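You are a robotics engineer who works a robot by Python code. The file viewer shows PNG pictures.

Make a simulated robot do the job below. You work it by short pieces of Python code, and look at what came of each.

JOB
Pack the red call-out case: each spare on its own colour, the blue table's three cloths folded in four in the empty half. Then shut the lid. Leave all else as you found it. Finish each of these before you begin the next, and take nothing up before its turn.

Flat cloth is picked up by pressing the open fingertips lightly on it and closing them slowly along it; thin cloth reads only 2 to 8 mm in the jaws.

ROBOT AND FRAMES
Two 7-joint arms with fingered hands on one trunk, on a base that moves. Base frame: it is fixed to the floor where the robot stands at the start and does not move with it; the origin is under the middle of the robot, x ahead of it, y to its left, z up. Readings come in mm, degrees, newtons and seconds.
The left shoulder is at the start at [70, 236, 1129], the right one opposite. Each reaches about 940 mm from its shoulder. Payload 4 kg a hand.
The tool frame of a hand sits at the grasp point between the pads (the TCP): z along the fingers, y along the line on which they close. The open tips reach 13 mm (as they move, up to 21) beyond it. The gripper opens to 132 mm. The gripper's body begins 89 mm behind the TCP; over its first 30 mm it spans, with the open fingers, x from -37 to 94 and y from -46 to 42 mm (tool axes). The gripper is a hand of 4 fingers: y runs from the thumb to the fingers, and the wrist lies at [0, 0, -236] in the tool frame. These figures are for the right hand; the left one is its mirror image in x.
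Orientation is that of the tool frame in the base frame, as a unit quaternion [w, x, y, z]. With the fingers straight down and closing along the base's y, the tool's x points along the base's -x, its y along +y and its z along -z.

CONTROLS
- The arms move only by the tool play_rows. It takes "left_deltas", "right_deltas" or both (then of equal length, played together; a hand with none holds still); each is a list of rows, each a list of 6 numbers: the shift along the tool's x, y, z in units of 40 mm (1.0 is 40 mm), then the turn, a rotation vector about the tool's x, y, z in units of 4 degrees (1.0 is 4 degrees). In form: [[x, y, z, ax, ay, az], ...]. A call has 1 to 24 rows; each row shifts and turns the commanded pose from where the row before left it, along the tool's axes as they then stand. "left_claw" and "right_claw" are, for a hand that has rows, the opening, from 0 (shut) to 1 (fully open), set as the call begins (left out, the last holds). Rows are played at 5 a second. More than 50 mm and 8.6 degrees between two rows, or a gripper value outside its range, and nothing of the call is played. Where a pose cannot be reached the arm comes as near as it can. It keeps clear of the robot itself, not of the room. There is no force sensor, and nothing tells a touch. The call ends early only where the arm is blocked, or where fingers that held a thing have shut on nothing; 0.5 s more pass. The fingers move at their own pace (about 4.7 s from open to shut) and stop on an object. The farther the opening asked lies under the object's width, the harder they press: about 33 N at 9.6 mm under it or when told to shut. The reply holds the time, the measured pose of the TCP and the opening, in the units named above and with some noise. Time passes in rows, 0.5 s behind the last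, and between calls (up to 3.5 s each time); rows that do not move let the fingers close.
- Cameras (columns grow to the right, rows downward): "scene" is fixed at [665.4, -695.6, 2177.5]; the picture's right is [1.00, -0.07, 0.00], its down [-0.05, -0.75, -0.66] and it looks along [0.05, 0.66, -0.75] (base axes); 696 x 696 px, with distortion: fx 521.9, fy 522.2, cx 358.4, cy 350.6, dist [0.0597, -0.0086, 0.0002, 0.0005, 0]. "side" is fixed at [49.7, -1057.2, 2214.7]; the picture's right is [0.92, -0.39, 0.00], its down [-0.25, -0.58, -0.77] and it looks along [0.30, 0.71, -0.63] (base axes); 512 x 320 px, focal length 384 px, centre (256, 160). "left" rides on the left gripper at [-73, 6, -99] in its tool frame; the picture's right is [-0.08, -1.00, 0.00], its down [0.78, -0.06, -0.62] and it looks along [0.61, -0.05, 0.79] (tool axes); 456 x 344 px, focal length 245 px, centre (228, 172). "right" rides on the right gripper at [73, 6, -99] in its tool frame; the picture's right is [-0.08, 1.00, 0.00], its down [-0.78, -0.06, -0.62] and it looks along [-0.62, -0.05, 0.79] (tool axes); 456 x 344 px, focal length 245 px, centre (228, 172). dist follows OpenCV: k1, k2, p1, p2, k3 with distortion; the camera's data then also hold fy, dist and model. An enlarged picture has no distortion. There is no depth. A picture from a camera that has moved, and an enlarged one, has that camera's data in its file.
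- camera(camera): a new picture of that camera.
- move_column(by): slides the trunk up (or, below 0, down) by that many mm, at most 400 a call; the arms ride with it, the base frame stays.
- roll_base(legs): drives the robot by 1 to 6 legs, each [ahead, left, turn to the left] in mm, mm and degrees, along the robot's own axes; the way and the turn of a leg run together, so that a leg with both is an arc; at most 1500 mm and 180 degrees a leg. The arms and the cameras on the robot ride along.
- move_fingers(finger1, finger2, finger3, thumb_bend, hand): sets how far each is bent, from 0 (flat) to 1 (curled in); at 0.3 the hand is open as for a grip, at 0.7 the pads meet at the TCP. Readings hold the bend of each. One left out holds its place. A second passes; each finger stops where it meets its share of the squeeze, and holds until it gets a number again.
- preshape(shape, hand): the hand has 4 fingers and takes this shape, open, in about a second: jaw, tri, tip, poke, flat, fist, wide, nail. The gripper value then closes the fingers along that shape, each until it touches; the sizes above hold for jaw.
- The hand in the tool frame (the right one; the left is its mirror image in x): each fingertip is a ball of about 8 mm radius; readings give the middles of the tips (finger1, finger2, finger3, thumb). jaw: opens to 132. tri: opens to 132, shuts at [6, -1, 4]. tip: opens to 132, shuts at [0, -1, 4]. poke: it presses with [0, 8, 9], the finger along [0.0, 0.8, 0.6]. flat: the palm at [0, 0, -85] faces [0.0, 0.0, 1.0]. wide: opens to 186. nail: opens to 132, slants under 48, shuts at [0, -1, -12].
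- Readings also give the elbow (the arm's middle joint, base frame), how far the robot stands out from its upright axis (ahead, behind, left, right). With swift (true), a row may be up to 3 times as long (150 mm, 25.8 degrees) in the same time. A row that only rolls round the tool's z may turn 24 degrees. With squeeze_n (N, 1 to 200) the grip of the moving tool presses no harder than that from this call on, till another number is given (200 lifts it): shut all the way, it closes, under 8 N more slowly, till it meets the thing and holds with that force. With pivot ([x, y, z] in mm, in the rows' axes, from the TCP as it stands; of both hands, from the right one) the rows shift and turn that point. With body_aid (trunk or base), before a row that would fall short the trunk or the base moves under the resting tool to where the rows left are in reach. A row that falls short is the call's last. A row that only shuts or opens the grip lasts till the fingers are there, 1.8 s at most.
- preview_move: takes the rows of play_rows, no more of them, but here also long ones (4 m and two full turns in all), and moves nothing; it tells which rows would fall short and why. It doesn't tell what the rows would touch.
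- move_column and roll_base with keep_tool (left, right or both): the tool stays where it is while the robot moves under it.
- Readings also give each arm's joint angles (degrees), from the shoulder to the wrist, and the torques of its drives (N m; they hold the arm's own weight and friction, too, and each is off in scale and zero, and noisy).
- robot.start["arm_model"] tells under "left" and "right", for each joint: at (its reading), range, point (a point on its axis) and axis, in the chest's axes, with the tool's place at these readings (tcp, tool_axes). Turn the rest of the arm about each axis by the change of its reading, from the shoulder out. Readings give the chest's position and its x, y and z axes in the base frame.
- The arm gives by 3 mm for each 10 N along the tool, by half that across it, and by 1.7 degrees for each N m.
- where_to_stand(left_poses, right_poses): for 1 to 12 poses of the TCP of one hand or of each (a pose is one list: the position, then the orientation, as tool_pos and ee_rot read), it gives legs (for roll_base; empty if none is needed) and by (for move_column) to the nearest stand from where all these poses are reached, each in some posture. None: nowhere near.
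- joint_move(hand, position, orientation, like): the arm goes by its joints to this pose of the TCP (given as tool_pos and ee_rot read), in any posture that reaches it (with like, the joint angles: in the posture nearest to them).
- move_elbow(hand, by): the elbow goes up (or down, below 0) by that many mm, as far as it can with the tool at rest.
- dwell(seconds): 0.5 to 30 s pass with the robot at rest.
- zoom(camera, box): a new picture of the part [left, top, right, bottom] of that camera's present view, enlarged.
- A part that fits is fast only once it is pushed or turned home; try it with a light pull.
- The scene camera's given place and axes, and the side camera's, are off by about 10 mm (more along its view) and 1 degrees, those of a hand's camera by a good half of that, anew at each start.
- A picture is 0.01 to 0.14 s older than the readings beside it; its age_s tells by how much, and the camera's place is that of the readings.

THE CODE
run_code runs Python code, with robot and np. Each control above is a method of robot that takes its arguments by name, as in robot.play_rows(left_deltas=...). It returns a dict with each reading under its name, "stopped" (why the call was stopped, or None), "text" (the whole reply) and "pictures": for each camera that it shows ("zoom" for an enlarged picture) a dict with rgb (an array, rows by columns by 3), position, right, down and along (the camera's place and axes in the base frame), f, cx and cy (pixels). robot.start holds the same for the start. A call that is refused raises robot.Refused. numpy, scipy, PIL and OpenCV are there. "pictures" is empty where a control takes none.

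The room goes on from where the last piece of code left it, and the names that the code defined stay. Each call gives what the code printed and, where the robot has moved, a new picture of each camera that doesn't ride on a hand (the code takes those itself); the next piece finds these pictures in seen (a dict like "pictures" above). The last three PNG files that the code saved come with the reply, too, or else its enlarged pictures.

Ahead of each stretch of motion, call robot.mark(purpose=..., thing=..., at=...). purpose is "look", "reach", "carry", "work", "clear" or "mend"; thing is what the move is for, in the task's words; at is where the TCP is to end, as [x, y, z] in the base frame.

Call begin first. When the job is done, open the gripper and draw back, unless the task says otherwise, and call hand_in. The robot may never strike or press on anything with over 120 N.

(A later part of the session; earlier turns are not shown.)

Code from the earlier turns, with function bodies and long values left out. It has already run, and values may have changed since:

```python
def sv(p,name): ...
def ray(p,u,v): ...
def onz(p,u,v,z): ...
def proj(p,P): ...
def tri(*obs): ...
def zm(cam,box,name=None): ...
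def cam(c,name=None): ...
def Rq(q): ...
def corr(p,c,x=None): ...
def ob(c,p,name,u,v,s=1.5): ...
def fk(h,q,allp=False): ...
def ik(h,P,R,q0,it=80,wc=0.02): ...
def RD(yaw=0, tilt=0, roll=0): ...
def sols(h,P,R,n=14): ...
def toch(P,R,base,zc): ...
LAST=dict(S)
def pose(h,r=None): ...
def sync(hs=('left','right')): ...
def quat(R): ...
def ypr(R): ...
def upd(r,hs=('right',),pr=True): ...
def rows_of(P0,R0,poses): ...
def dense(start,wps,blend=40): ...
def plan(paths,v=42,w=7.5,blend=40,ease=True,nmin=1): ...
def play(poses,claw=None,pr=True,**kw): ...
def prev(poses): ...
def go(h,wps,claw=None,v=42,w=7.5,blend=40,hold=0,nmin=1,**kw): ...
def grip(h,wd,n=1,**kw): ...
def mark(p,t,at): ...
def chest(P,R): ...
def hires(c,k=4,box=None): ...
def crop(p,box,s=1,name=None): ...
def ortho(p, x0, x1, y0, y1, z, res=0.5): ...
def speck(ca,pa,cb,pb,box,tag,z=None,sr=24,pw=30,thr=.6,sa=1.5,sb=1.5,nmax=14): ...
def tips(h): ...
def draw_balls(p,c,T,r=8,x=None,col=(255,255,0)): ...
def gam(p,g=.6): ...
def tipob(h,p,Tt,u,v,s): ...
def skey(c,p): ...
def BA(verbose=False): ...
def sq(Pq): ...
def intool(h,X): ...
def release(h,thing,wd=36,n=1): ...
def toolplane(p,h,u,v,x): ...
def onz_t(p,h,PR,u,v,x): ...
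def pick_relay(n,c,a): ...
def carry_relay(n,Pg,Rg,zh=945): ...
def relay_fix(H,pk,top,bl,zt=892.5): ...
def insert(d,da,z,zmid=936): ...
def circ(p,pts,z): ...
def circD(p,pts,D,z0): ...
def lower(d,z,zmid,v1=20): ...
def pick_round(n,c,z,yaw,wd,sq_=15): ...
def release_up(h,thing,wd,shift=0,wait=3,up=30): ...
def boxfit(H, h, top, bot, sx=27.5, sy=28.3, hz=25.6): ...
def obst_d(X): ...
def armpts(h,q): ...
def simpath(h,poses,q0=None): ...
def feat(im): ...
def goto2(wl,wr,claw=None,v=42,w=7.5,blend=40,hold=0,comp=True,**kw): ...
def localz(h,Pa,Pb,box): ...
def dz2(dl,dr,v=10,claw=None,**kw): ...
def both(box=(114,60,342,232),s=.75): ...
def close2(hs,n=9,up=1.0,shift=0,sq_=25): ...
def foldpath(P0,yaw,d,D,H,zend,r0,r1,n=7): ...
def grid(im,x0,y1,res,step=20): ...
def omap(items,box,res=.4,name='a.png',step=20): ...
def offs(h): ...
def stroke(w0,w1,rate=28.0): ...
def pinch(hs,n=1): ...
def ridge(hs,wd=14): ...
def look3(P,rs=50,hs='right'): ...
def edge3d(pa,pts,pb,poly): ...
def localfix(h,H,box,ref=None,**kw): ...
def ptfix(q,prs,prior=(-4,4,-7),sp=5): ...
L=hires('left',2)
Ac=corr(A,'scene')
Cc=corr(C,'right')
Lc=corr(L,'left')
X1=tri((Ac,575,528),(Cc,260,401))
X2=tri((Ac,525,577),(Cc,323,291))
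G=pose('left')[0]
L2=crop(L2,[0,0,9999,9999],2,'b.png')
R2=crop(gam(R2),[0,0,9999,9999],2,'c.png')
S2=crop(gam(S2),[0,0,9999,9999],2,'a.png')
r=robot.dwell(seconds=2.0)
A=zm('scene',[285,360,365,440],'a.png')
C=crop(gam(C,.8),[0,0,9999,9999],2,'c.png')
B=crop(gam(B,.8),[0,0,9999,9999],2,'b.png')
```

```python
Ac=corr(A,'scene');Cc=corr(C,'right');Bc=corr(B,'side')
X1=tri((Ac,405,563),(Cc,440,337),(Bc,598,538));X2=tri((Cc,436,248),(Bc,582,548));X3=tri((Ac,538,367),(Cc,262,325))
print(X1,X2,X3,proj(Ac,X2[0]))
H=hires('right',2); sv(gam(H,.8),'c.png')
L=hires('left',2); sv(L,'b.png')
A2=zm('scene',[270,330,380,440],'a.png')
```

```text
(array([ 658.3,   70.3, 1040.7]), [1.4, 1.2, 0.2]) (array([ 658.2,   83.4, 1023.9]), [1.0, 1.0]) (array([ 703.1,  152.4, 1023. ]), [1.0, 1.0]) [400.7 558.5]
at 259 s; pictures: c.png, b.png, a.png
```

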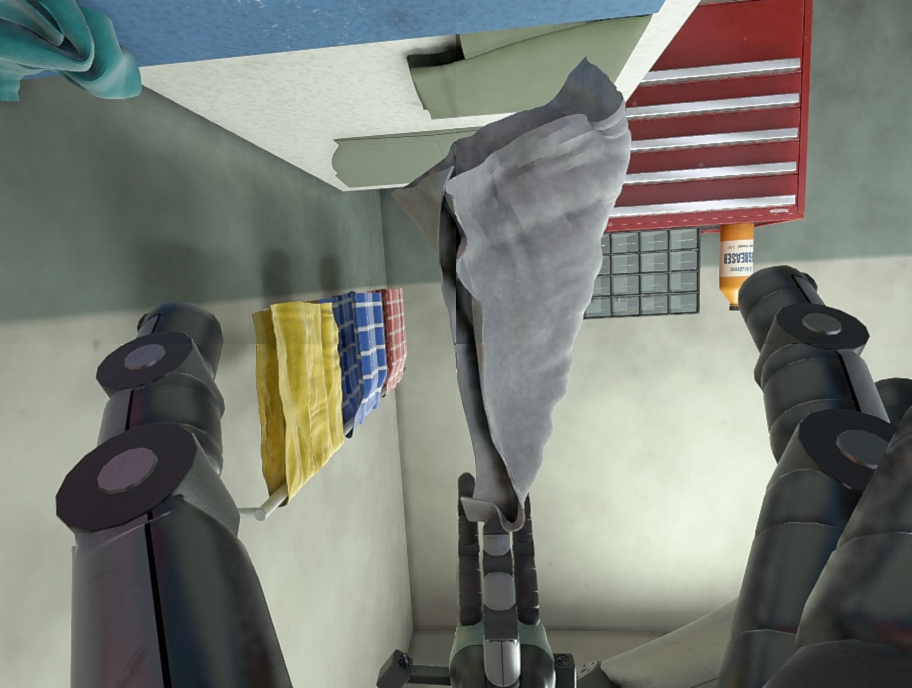

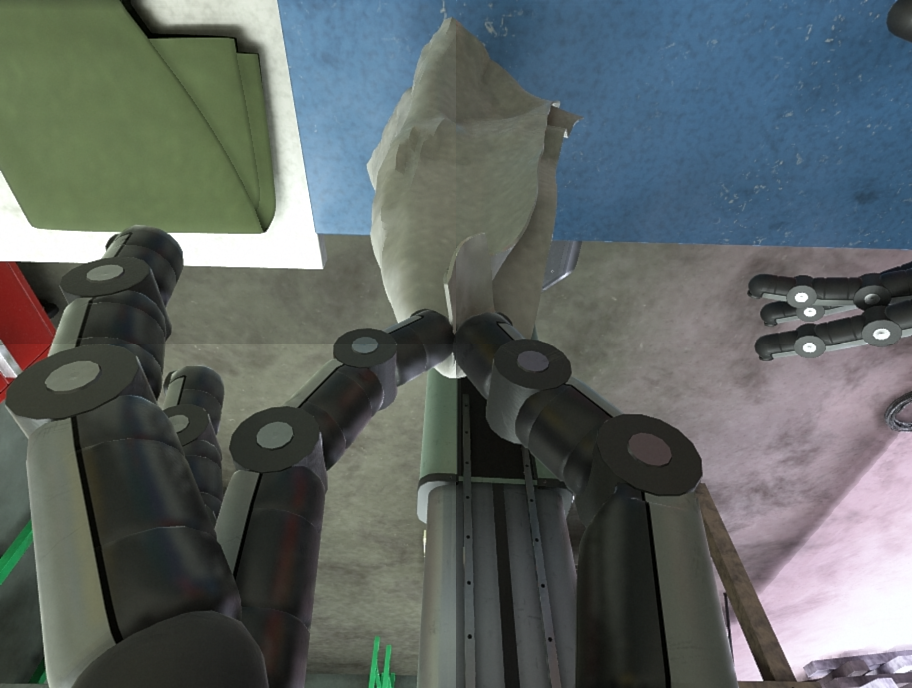

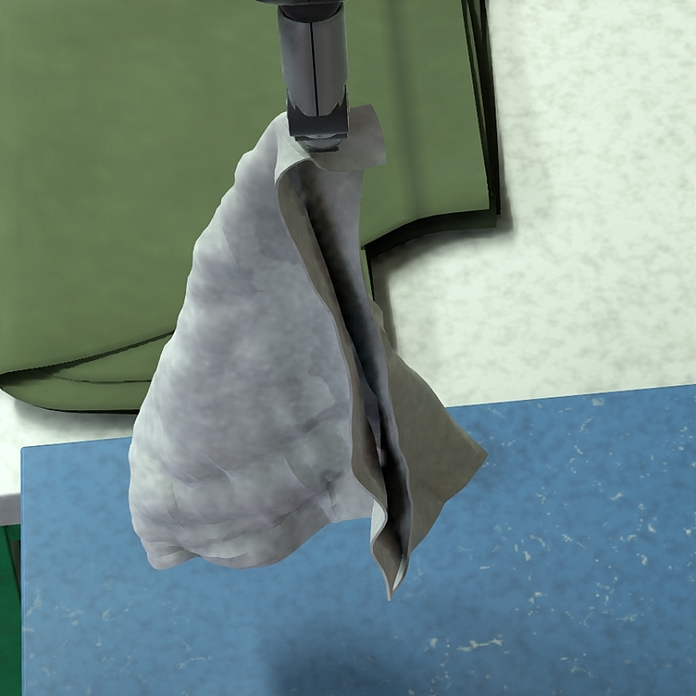

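```python
mark('reach','white cloth: second corner',(655,80,1046))
go('right',[(np.array([656,38,1052.]),RD(90,60,0))],claw=46,v=20,hold=3,squeeze_n=12)
print(LAST['right_fingertips'],tips('right'))
A=zm('scene',[295,385,355,445],'a.png')
C=hires('right',4,(114,86,342,258)); C=crop(gam(C,.8),[0,0,9999,9999],1,'c.png')
B=zm('side',[250,160,314,200]);B=crop(gam(B,.8),[0,0,9999,9999],2,'b.png')
```

```text
right [ 655.7   37.9 1051.5] ypr [89.9 59.9  0.1] w 45.5 q [74, 51, -109, 108, -15, 19, -36] t 261.9
[[22.7, 101.7, -10.7], [0.9, 28.0, 4.6], [-23.0, 102.6, -12.3], [-0.5, -32.4, 2.8]] [[ 553.9   17.6 1037.1]
 [ 627.7   41.5 1048.4]
 [ 553.1   39.2 1077.5]
 [ 688.1   40.4 1050.6]]
at 262 s; pictures: scene, side, a.png, c.png, b.png
```

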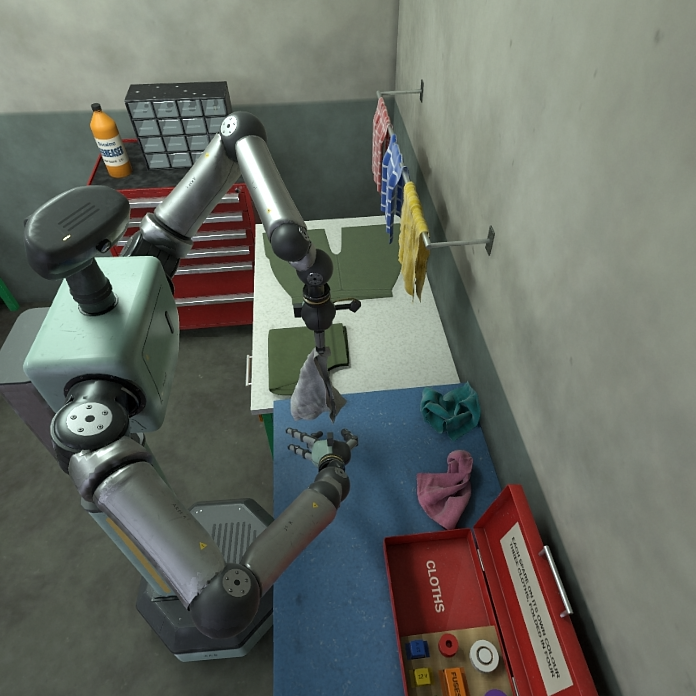

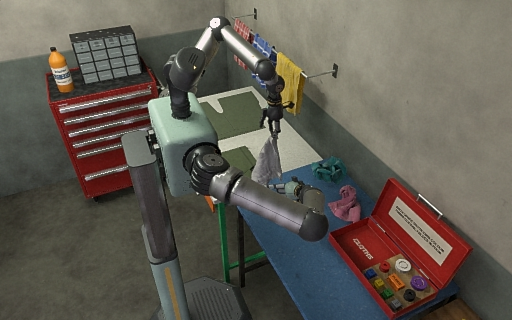

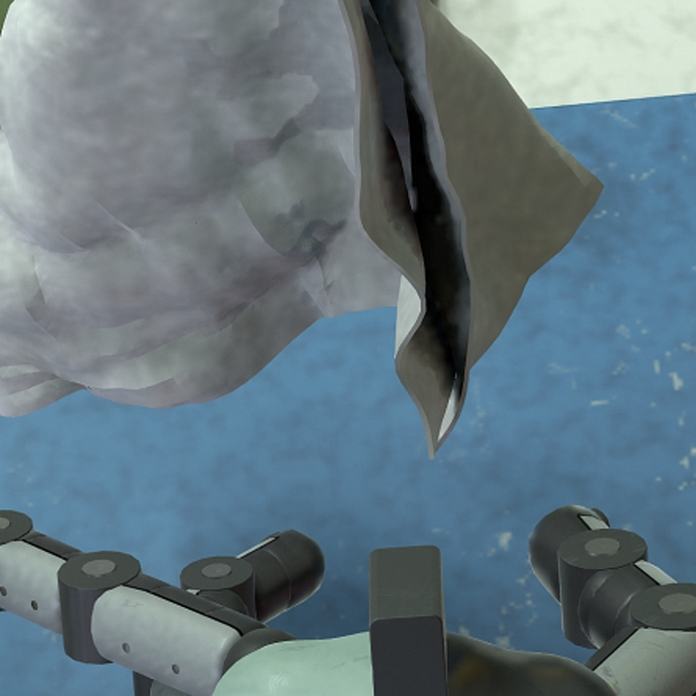

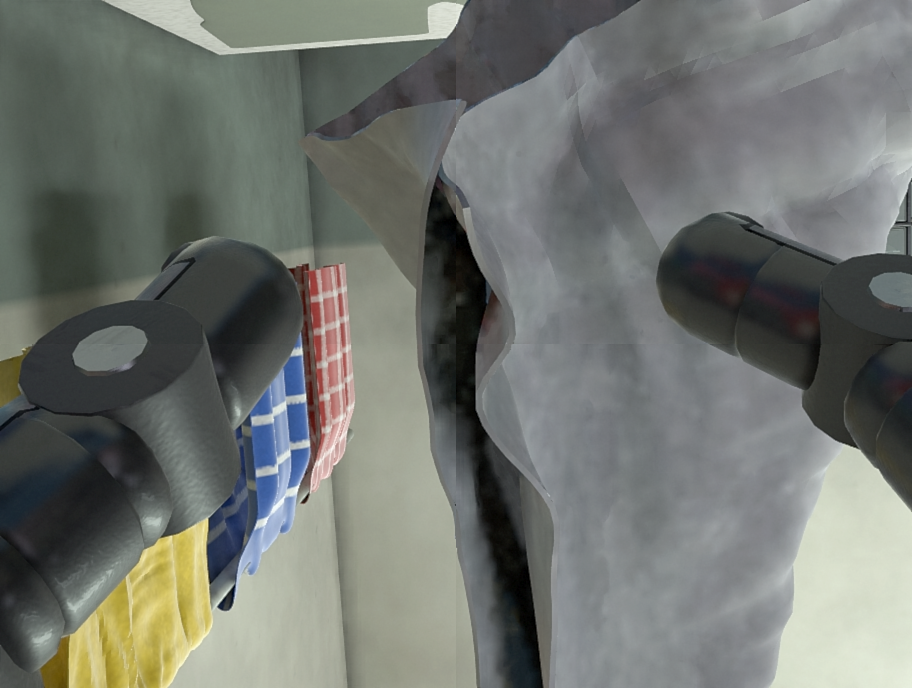

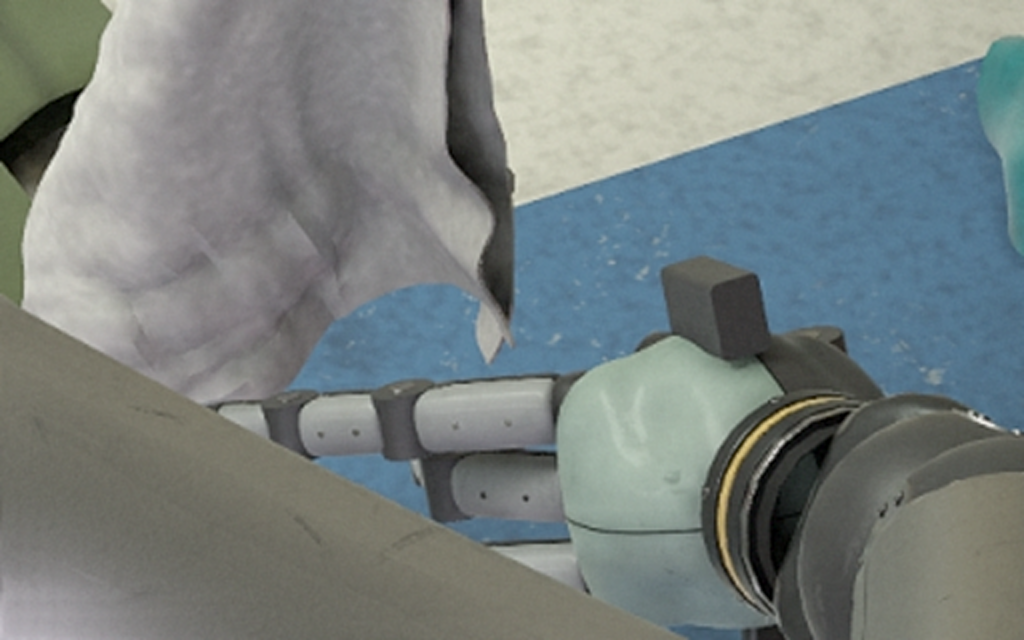

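```python
Ac=corr(A,'scene');Cc=corr(C,'right');Bc=corr(B,'side')
print('c1',tri((Ac,432,457),(Cc,467,208),(Bc,512,345)),'c2',tri((Cc,463,101),(Bc,490,361)))
print('f2',tri((Ac,298,565),(Cc,712,267)),'th',tri((Ac,557,540),(Cc,245,292)))
print(proj(Cc,tips('right')[[1,3]]),proj(Ac,tips('right')[[1,3]]))
print('edge1');edge3d(Cc,[(480,255),(512,320),(510,345),(480,400),(500,450),(548,497),(552,600)],Ac,[(432,457),(422,410),(398,362),(420,315),(405,275),(365,225),(356,170),(356,60),(343,0)])
print('edge2');edge3d(Cc,[(450,130),(432,185),(420,240),(417,300),(420,370),(432,440),(455,520)],Ac,[(440,445),(462,410),(470,370),(468,280),(460,215),(440,150),(425,80),(415,0)])
```

```text
c1 (array([ 660.2,   72. , 1040.3]), [1.3, 1.6, 0.7]) c2 (array([ 659.8,   85.4, 1023. ]), [1.2, 1.2])
f2 (array([ 629.4,   39.2, 1049.1]), [1.8, 1.8]) th (array([ 687.3,   42. , 1048.8]), [0.6, 0.6])
[[706.4 261. ]
 [232.6 306.9]] [[282.2 560.6]
 [558.4 540.5]]
edge1
(480, 255) [ 657.5   85.3 1048.3] [0.0, 0.0]
(512, 320) [ 652.8  113.7 1063.3] [0.0, 0.0]
(510, 345) [ 653.5  109.3 1067.7] [0.0, 0.0]
(480, 400) [ 658.3   68.7 1070.2] [0.0, 0.0]
(500, 450) [ 655.6   70.3 1078.9] [0.0, 0.0]
(548, 497) [ 648.2  107.2 1098.6] [0.6, 0.6]
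(552, 600) [ 648.6   95.2 1115.1] [0.5, 0.5]
edge2
(450, 130) [ 666.4  176.2 1020.6] [0.0, 0.0]
(432, 185) [ 664.4   79.1 1036.1] [0.0, 0.0]
(420, 240) [ 666.8   77.1 1044.8] [0.0, 0.0]
(417, 300) [ 667.5   71.8 1054.1] [0.0, 0.0]
(420, 370) [ 666.9   63.8 1064.1] [0.0, 0.0]
(432, 440) [ 665.    54.6 1072.8] [0.0, 0.0]
(455, 520) [ 666.9  112.2 1104.2] [0.0, 0.0]
at 262 s; pictures: none, as the robot has not moved
```

```python
print('edge1');edge3d(Bc,[(497,310),(481,275),(487,240),(493,215),(470,185),(450,160),(448,100),(452,20)],Cc,[(467,208),(480,255),(512,320),(510,345),(480,400),(500,450),(548,497),(552,600),(550,688)])
print('edge2');edge3d(Bc,[(513,300),(513,250),(511,200),(503,150),(490,100),(483,20)],Cc,[(463,101),(450,130),(432,185),(420,240),(417,300),(420,370),(432,440),(455,520),(478,688)])
```

```text
edge1
(497, 310) [ 652.9   68.4 1060.2] [0.0, 0.0]
(481, 275) [ 653.4   79.8 1063.8] [0.0, 0.0]
(487, 240) [ 657.5   85.1 1071.2] [0.0, 0.0]
(493, 215) [ 648.6   65.9 1099.1] [0.0, 0.0]
(470, 185) [ 657.8   97.6 1081.5] [0.0, 0.0]
(450, 160) [ 659.4  113.2 1078. ] [0.0, 0.0]
(448, 100) [ 648.3   95.1 1118.1] [0.0, 0.0]
(452, 20) [ 651.   103.8 1138.3] [1.9, 1.9]
edge2
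(513, 300) [ 667.4   85.8 1044.4] [0.0, 0.0]
(513, 250) [ 669.6   91.6 1057.9] [0.0, 0.0]
(511, 200) [ 669.7   94.9 1074. ] [0.0, 0.0]
(503, 150) [ 667.1   96.5 1092.3] [0.0, 0.0]
(490, 100) [ 666.   103.7 1105.4] [0.0, 0.0]
(483, 20) [ 664.5  107.6 1132. ] [0.0, 0.0]
at 262 s; pictures: none, as the robot has not moved
```

```python
R=RD(90,60,0)
mark('reach','white cloth: second corner',(637,88,1057))
W=[(659,52,1054),(660,66,1056),(660,75,1057),(655,76,1057),(646,76,1057),(638,77,1057),(635,82,1057),(636,88,1057)]
play({'right':[(np.array(w,float),R) for w in W]},{'right':24})
print(LAST['right_fingertips'],tips('right'))
A=zm('scene',[295,385,355,445],'a.png')
C=hires('right',4,(114,86,342,258)); C=crop(gam(C,.8),[0,0,9999,9999],1,'c.png')
B=zm('side',[250,160,314,200]);B=crop(gam(B,.8),[0,0,9999,9999],2,'b.png')
```

```text
right [ 635.8   89.  1055.9] ypr [89.9 59.9 -0.1] w 24.2 q [74, 46, -109, 111, -14, 11, -33] t 263.9
[[23.8, 102.3, -11.7], [-0.3, 19.0, 5.0], [-22.5, 97.4, -8.0], [0.5, -22.9, 3.0]] [[ 533.5   67.1 1041.2]
 [ 616.8   93.5 1053.7]
 [ 538.4   93.5 1079.4]
 [ 658.7   91.3 1053.9]]
at 265 s; pictures: scene, side, a.png, c.png, b.png
```

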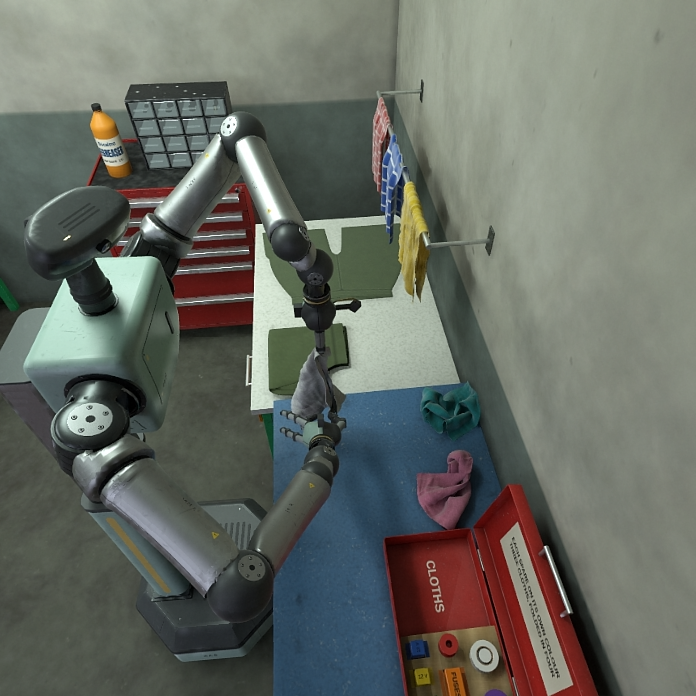

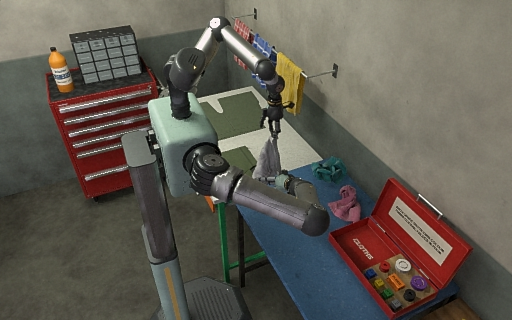

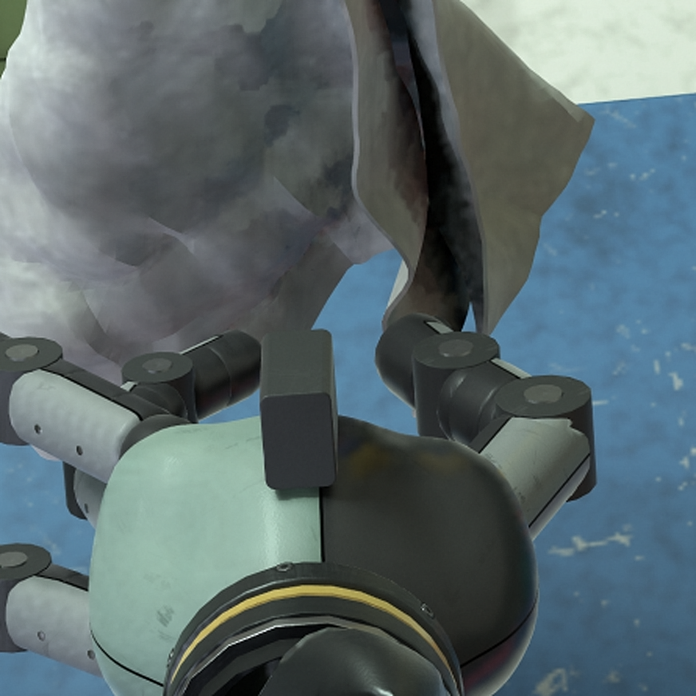

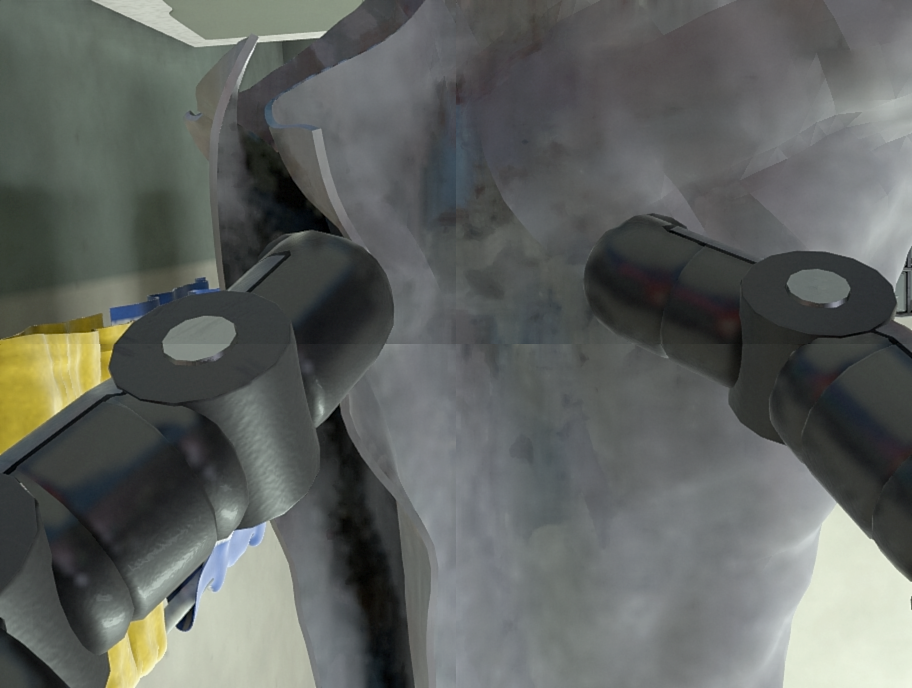

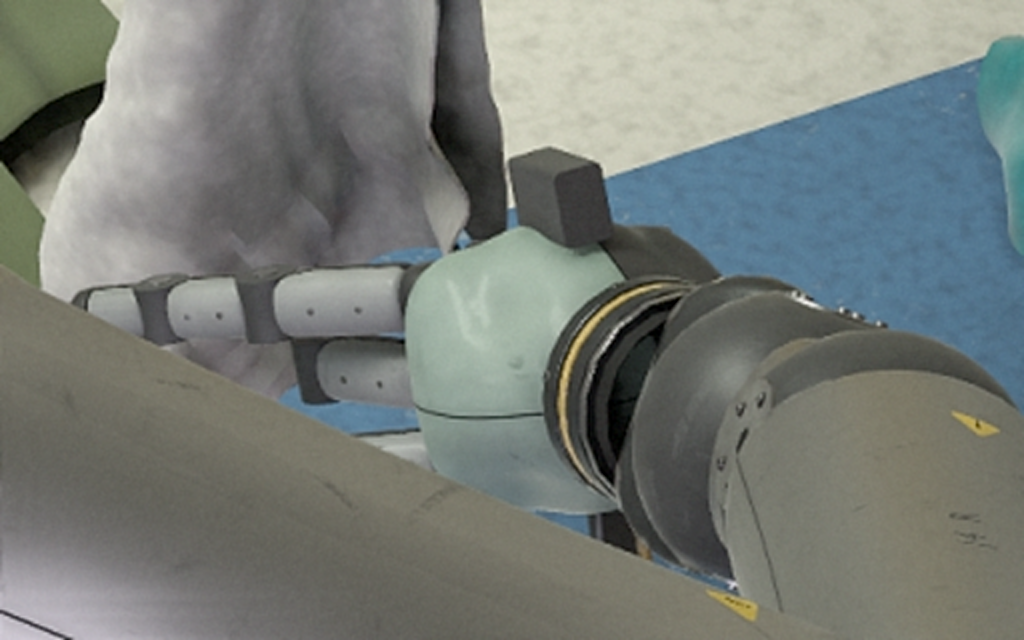

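```python
mark('reach','white cloth: second corner',(658,76,1047))
W=[(638,82,1056),(643,72,1054),(651,62,1050),(657,56,1047),(658,55,1047),(658,55,1047)]
play({'right':[(np.array(w,float),R) for w in W]})
r=robot.dwell(seconds=1.0);upd(r,('right',),False)
A=zm('scene',[295,385,355,445],'a.png')
C=hires('right',4,(114,86,342,258)); C=crop(gam(C,.8),[0,0,9999,9999],1,'c.png')
B=zm('side',[250,160,314,200]);B=crop(gam(B,.8),[0,0,9999,9999],2,'b.png')
```

```text
right [ 657.8   54.4 1046.3] ypr [89.9 59.9  0.1] w 24.2 q [74, 48, -109, 107, -15, 17, -35] t 266.7
at 268 s; pictures: scene, side, a.png, c.png, b.png
```

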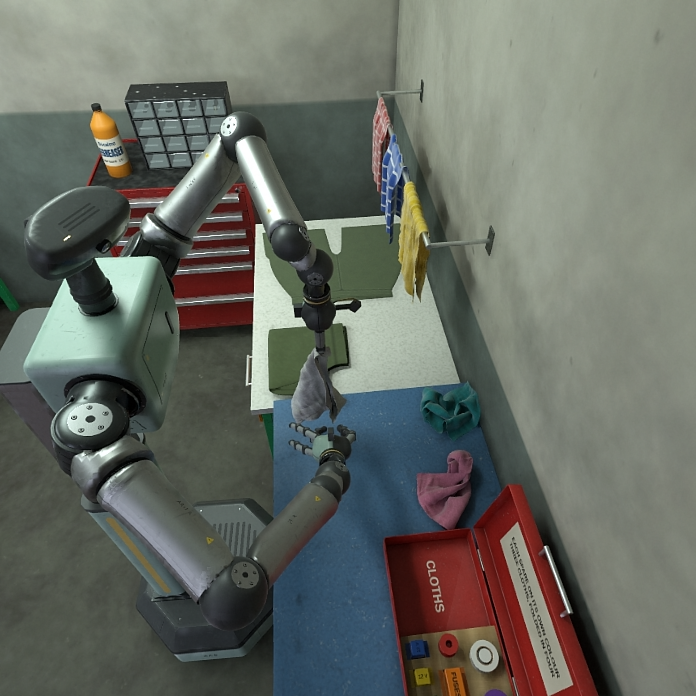

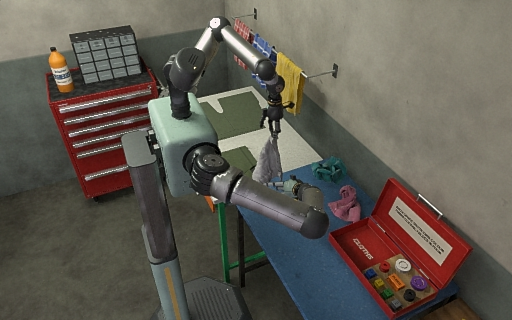

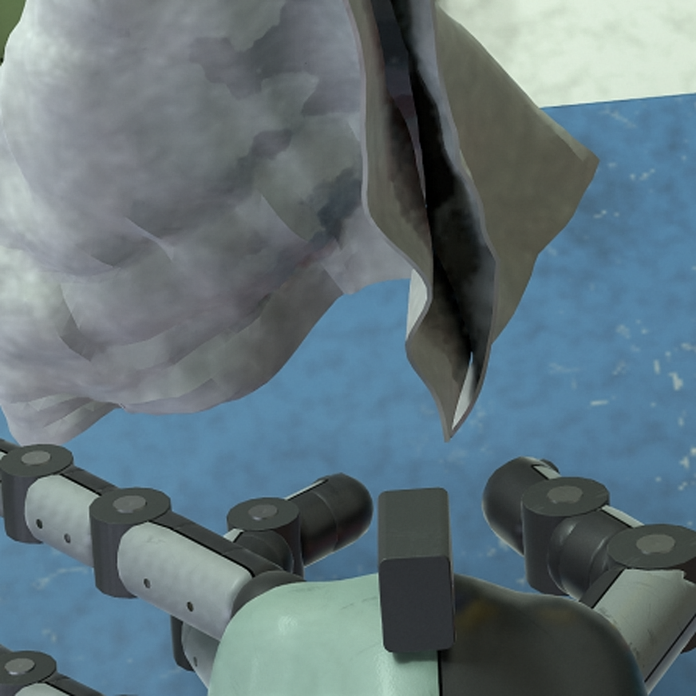

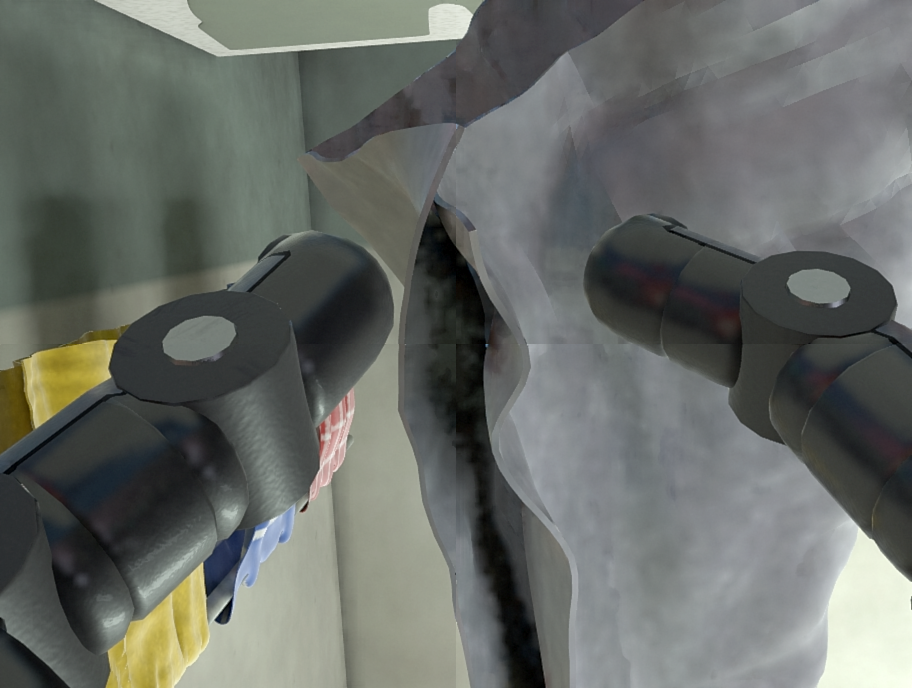

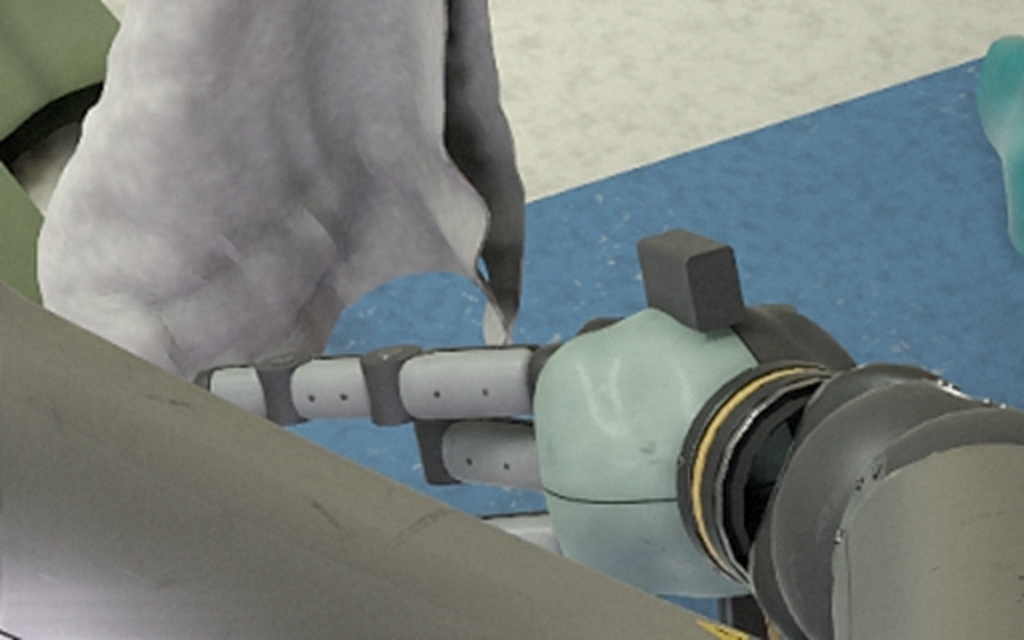

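```python
Ac=corr(A,'scene');Cc=corr(C,'right');Bc=corr(B,'side')
print('c1',tri((Ac,447,440),(Cc,473,231),(Bc,508,334)))
print('wave',tri((Ac,407,343),(Cc,527,345),(Bc,479,265)),'wave2',tri((Ac,431,298),(Cc,495,430),(Bc,488,215)))
print('f2',tri((Ac,345,503),(Cc,638,270)),'th',tri((Ac,513,490),(Cc,336,292)),tips('right')[[1,3]])
print('e2 kink',tri((Ac,495,265),(Cc,400,410),(Bc,524,200)))
print('edge2');edge3d(Bc,[(517,310),(521,280),(523,240),(524,200),(512,150),(498,100)],Cc,[(463,125),(440,170),(420,230),(402,320),(400,410),(420,480),(430,530),(452,575),(462,688)])
```

```text
c1 (array([ 662.3,   78. , 1038.5]), [2.8, 2.8, 0.9])
wave (array([ 655.8,   89.6, 1058. ]), [1.7, 3.4, 1.9]) wave2 (array([ 661.2,   92.7, 1072. ]), [2.3, 2.7, 0.9])
f2 (array([ 640.1,   58.1, 1043.9]), [1.7, 1.7]) th (array([ 677.9,   58.8, 1044.3]), [1.0, 1.0]) [[ 638.7   59.1 1044.1]
 [ 680.6   56.9 1044.5]]
e2 kink (array([ 676.5,  100.7, 1068.9]), [1.9, 1.5, 1.5])
edge2
(517, 310) [ 668.7   85.6 1040.2] [0.1, 0.1]
(521, 280) [ 671.1   88.8 1048.2] [0.0, 0.0]
(523, 240) [ 673.3   92.9 1059.3] [0.0, 0.0]
(524, 200) [ 672.4   92.1 1075.3] [0.0, 0.0]
(512, 150) [ 671.4   99.  1088.8] [0.0, 0.0]
(498, 100) [ 667.9  102.5 1105.8] [0.0, 0.0]
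at 268 s; pictures: none, as the robot has not moved
```

```python
mark('reach','white cloth: second corner',(622,98,1063))
W=[(655,56,1049),(648,58,1052),(641,60,1055),(634,63,1058),(628,66,1061),(624,69,1062),(622,72,1063),(622,74,1063),(622,74,1063)]
play({'right':[(np.array(w,float),R) for w in W]},{'right':68})
print(LAST['right_fingertips'],tips('right'))
A=zm('scene',[295,385,355,445],'a.png')
C=hires('right',4,(57,86,285,258)); C=crop(gam(C,.8),[0,0,9999,9999],1,'c.png')
B=zm('side',[250,160,314,200]);B=crop(gam(B,.8),[0,0,9999,9999],2,'b.png')
```

```text
right [ 621.6   74.1 1062. ] ypr [89.9 59.9  0.1] w 67.1 q [74, 49, -109, 114, -14, 11, -34] t 270.3
[[23.8, 102.3, -11.7], [0.0, 41.6, 6.2], [-22.5, 97.4, -8.0], [0.1, -43.4, 2.8]] [[ 519.2   52.4 1047.2]
 [ 580.    79.6 1058.8]
 [ 524.2   78.9 1085.4]
 [ 665.    76.3 1060.6]]
at 270 s; pictures: scene, side, a.png, c.png, b.png
```

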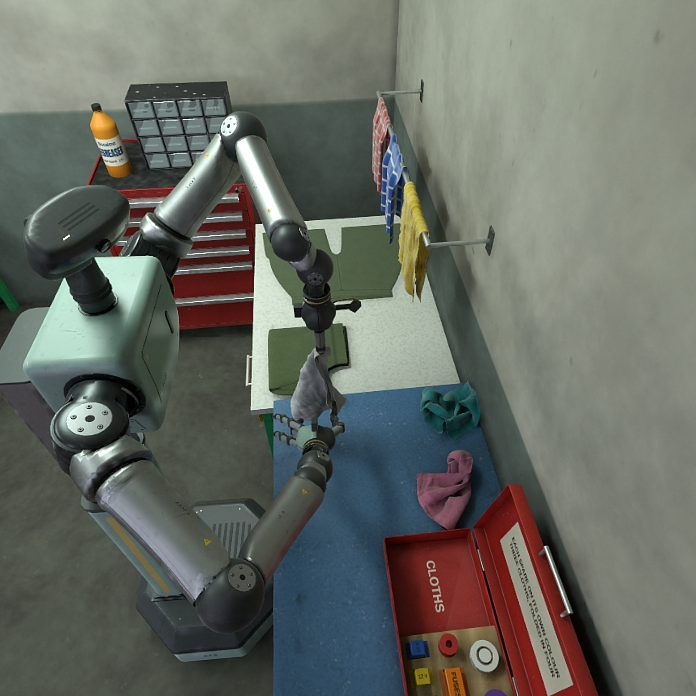

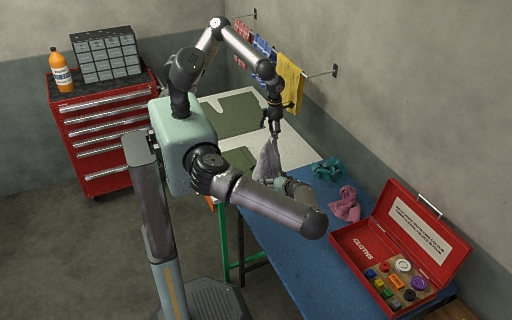

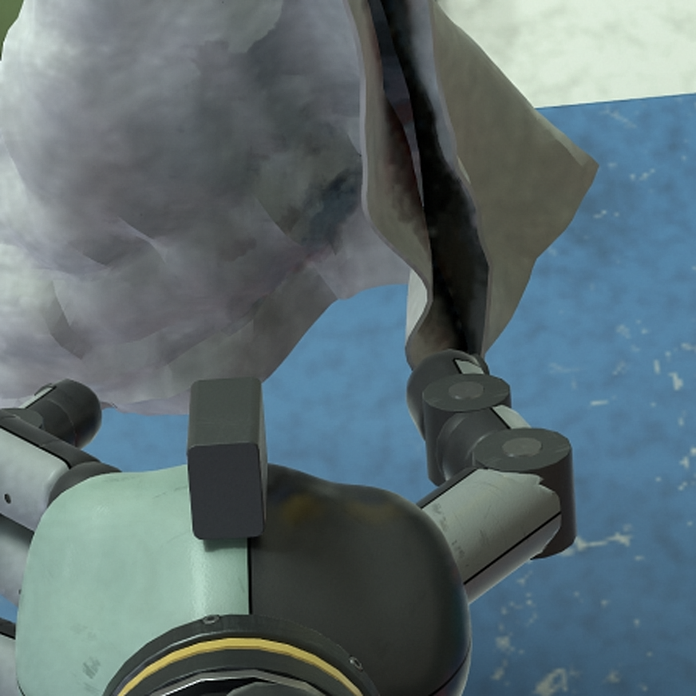

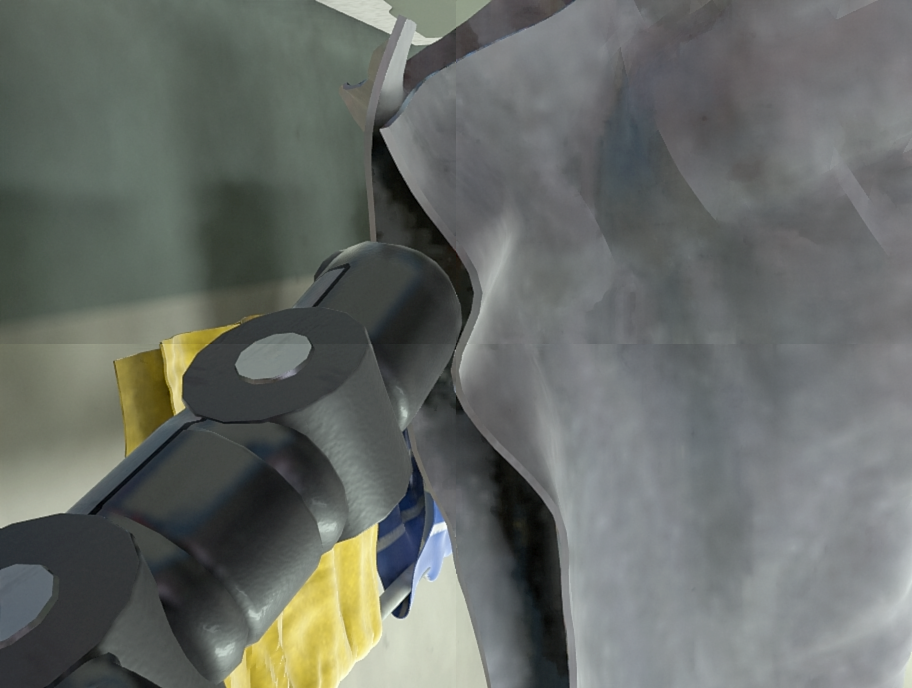

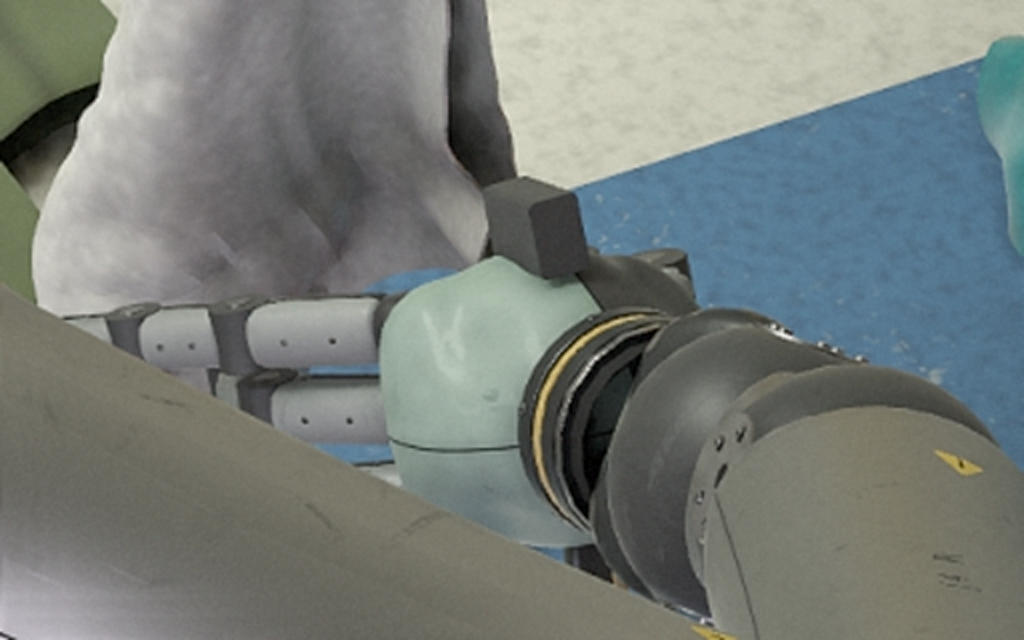

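```python
W=[(623,79,1062),(623.5,85,1061.5),(623.5,91,1061),(623.5,97,1061)]
play({'right':[(np.array(w,float),R) for w in W]})
print(tips('right'))
A=zm('scene',[295,385,355,445],'a.png')
C=hires('right',4,(57,86,285,258)); C=crop(gam(C,.8),[0,0,9999,9999],1,'c.png')
B=zm('left',[230,20,350,110]);B=crop(gam(B,.8),[0,0,9999,9999],2,'b.png')
```

```text
right [ 623.5   97.1 1059.9] ypr [89.9 59.9  0.1] w 67.1 q [73, 46, -108, 113, -14, 9, -33] t 271.6
[[ 521.1   75.4 1045.1]
 [ 581.9  102.6 1056.7]
 [ 526.1  101.9 1083.3]
 [ 666.9   99.3 1058.5]]
at 272 s; pictures: scene, side, a.png, c.png, b.png
```

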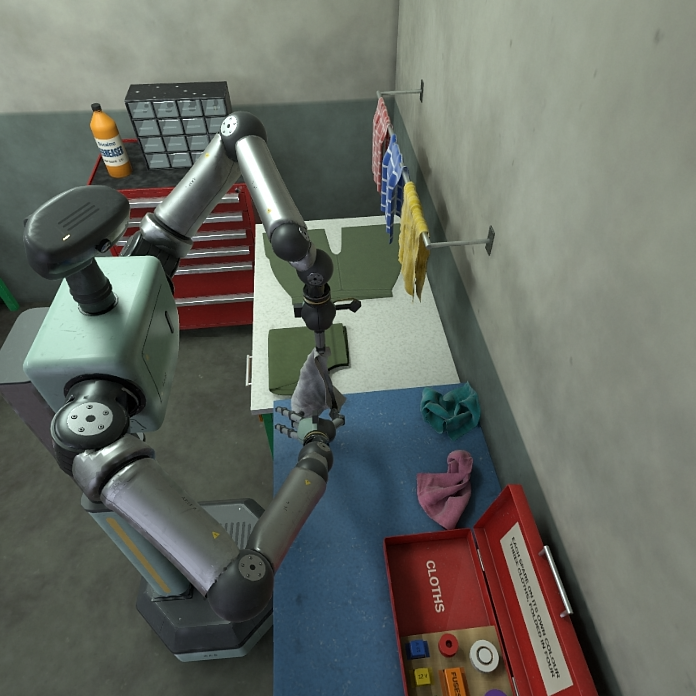

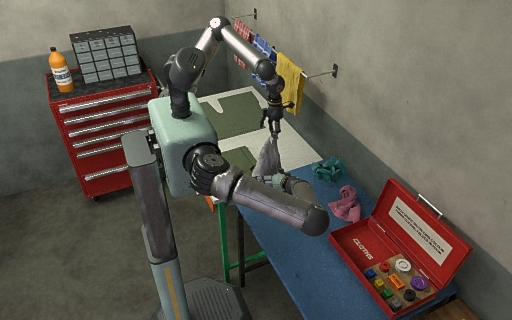

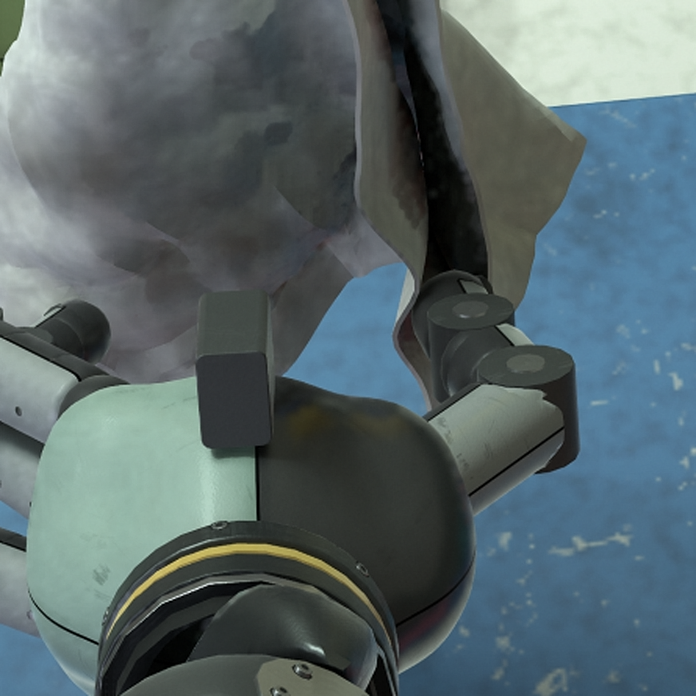

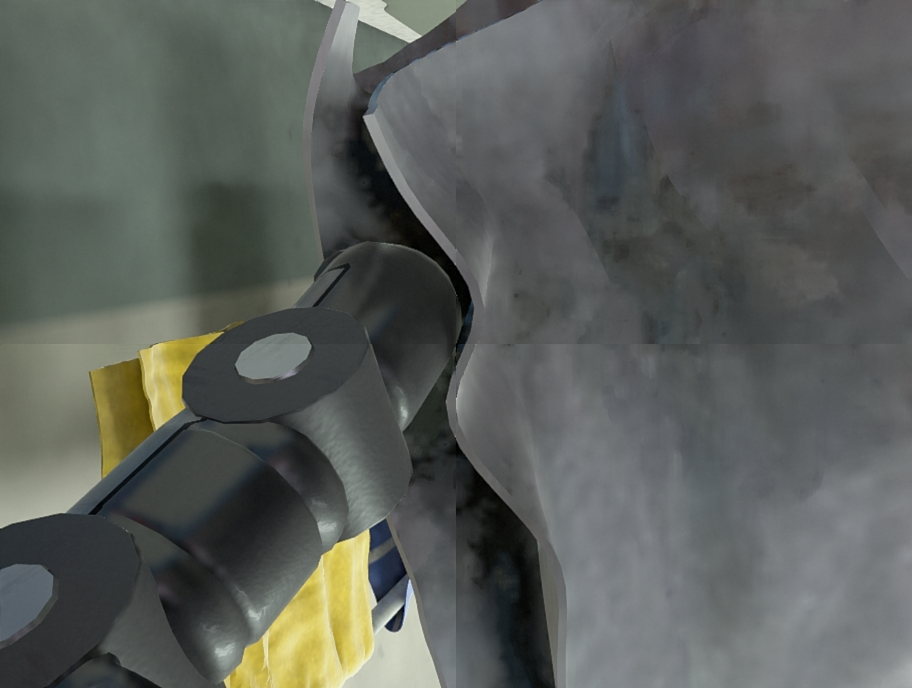

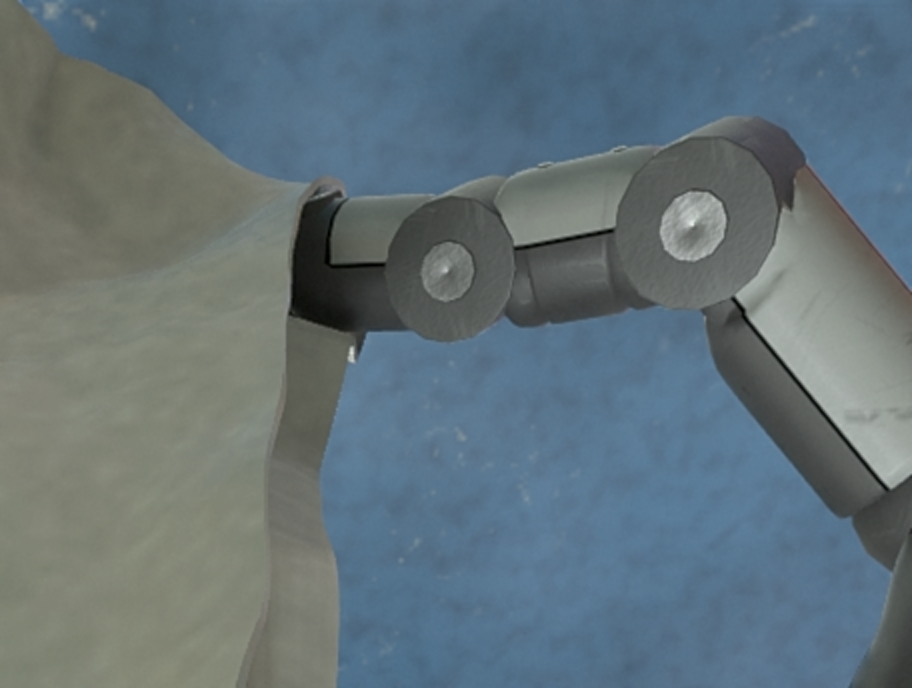

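```python
W=[(623,102,1059),(622,107,1057),(621,109,1056)]
play({'right':[(np.array(w,float),R) for w in W]})
print(tips('right'))
A=zm('scene',[295,385,355,445],'a.png')
C=hires('right',4,(57,86,285,258)); C=crop(gam(C,.8),[0,0,9999,9999],1,'c.png')
B=zm('left',[230,20,350,110]);B=crop(gam(B,.8),[0,0,9999,9999],2,'b.png');print(proj(corr(B,'left'),tips('right')[3]))
```

```text
right [ 620.4  109.2 1055.4] ypr [89.9 59.9  0.1] w 67.1 q [72, 44, -108, 113, -13, 7, -33] t 273.3
[[ 518.    87.5 1040.6]
 [ 578.8  114.7 1052.2]
 [ 523.   114.  1078.8]
 [ 663.8  111.4 1054. ]]
[245.4 294.5]
at 274 s; pictures: scene, side, a.png, c.png, b.png
```

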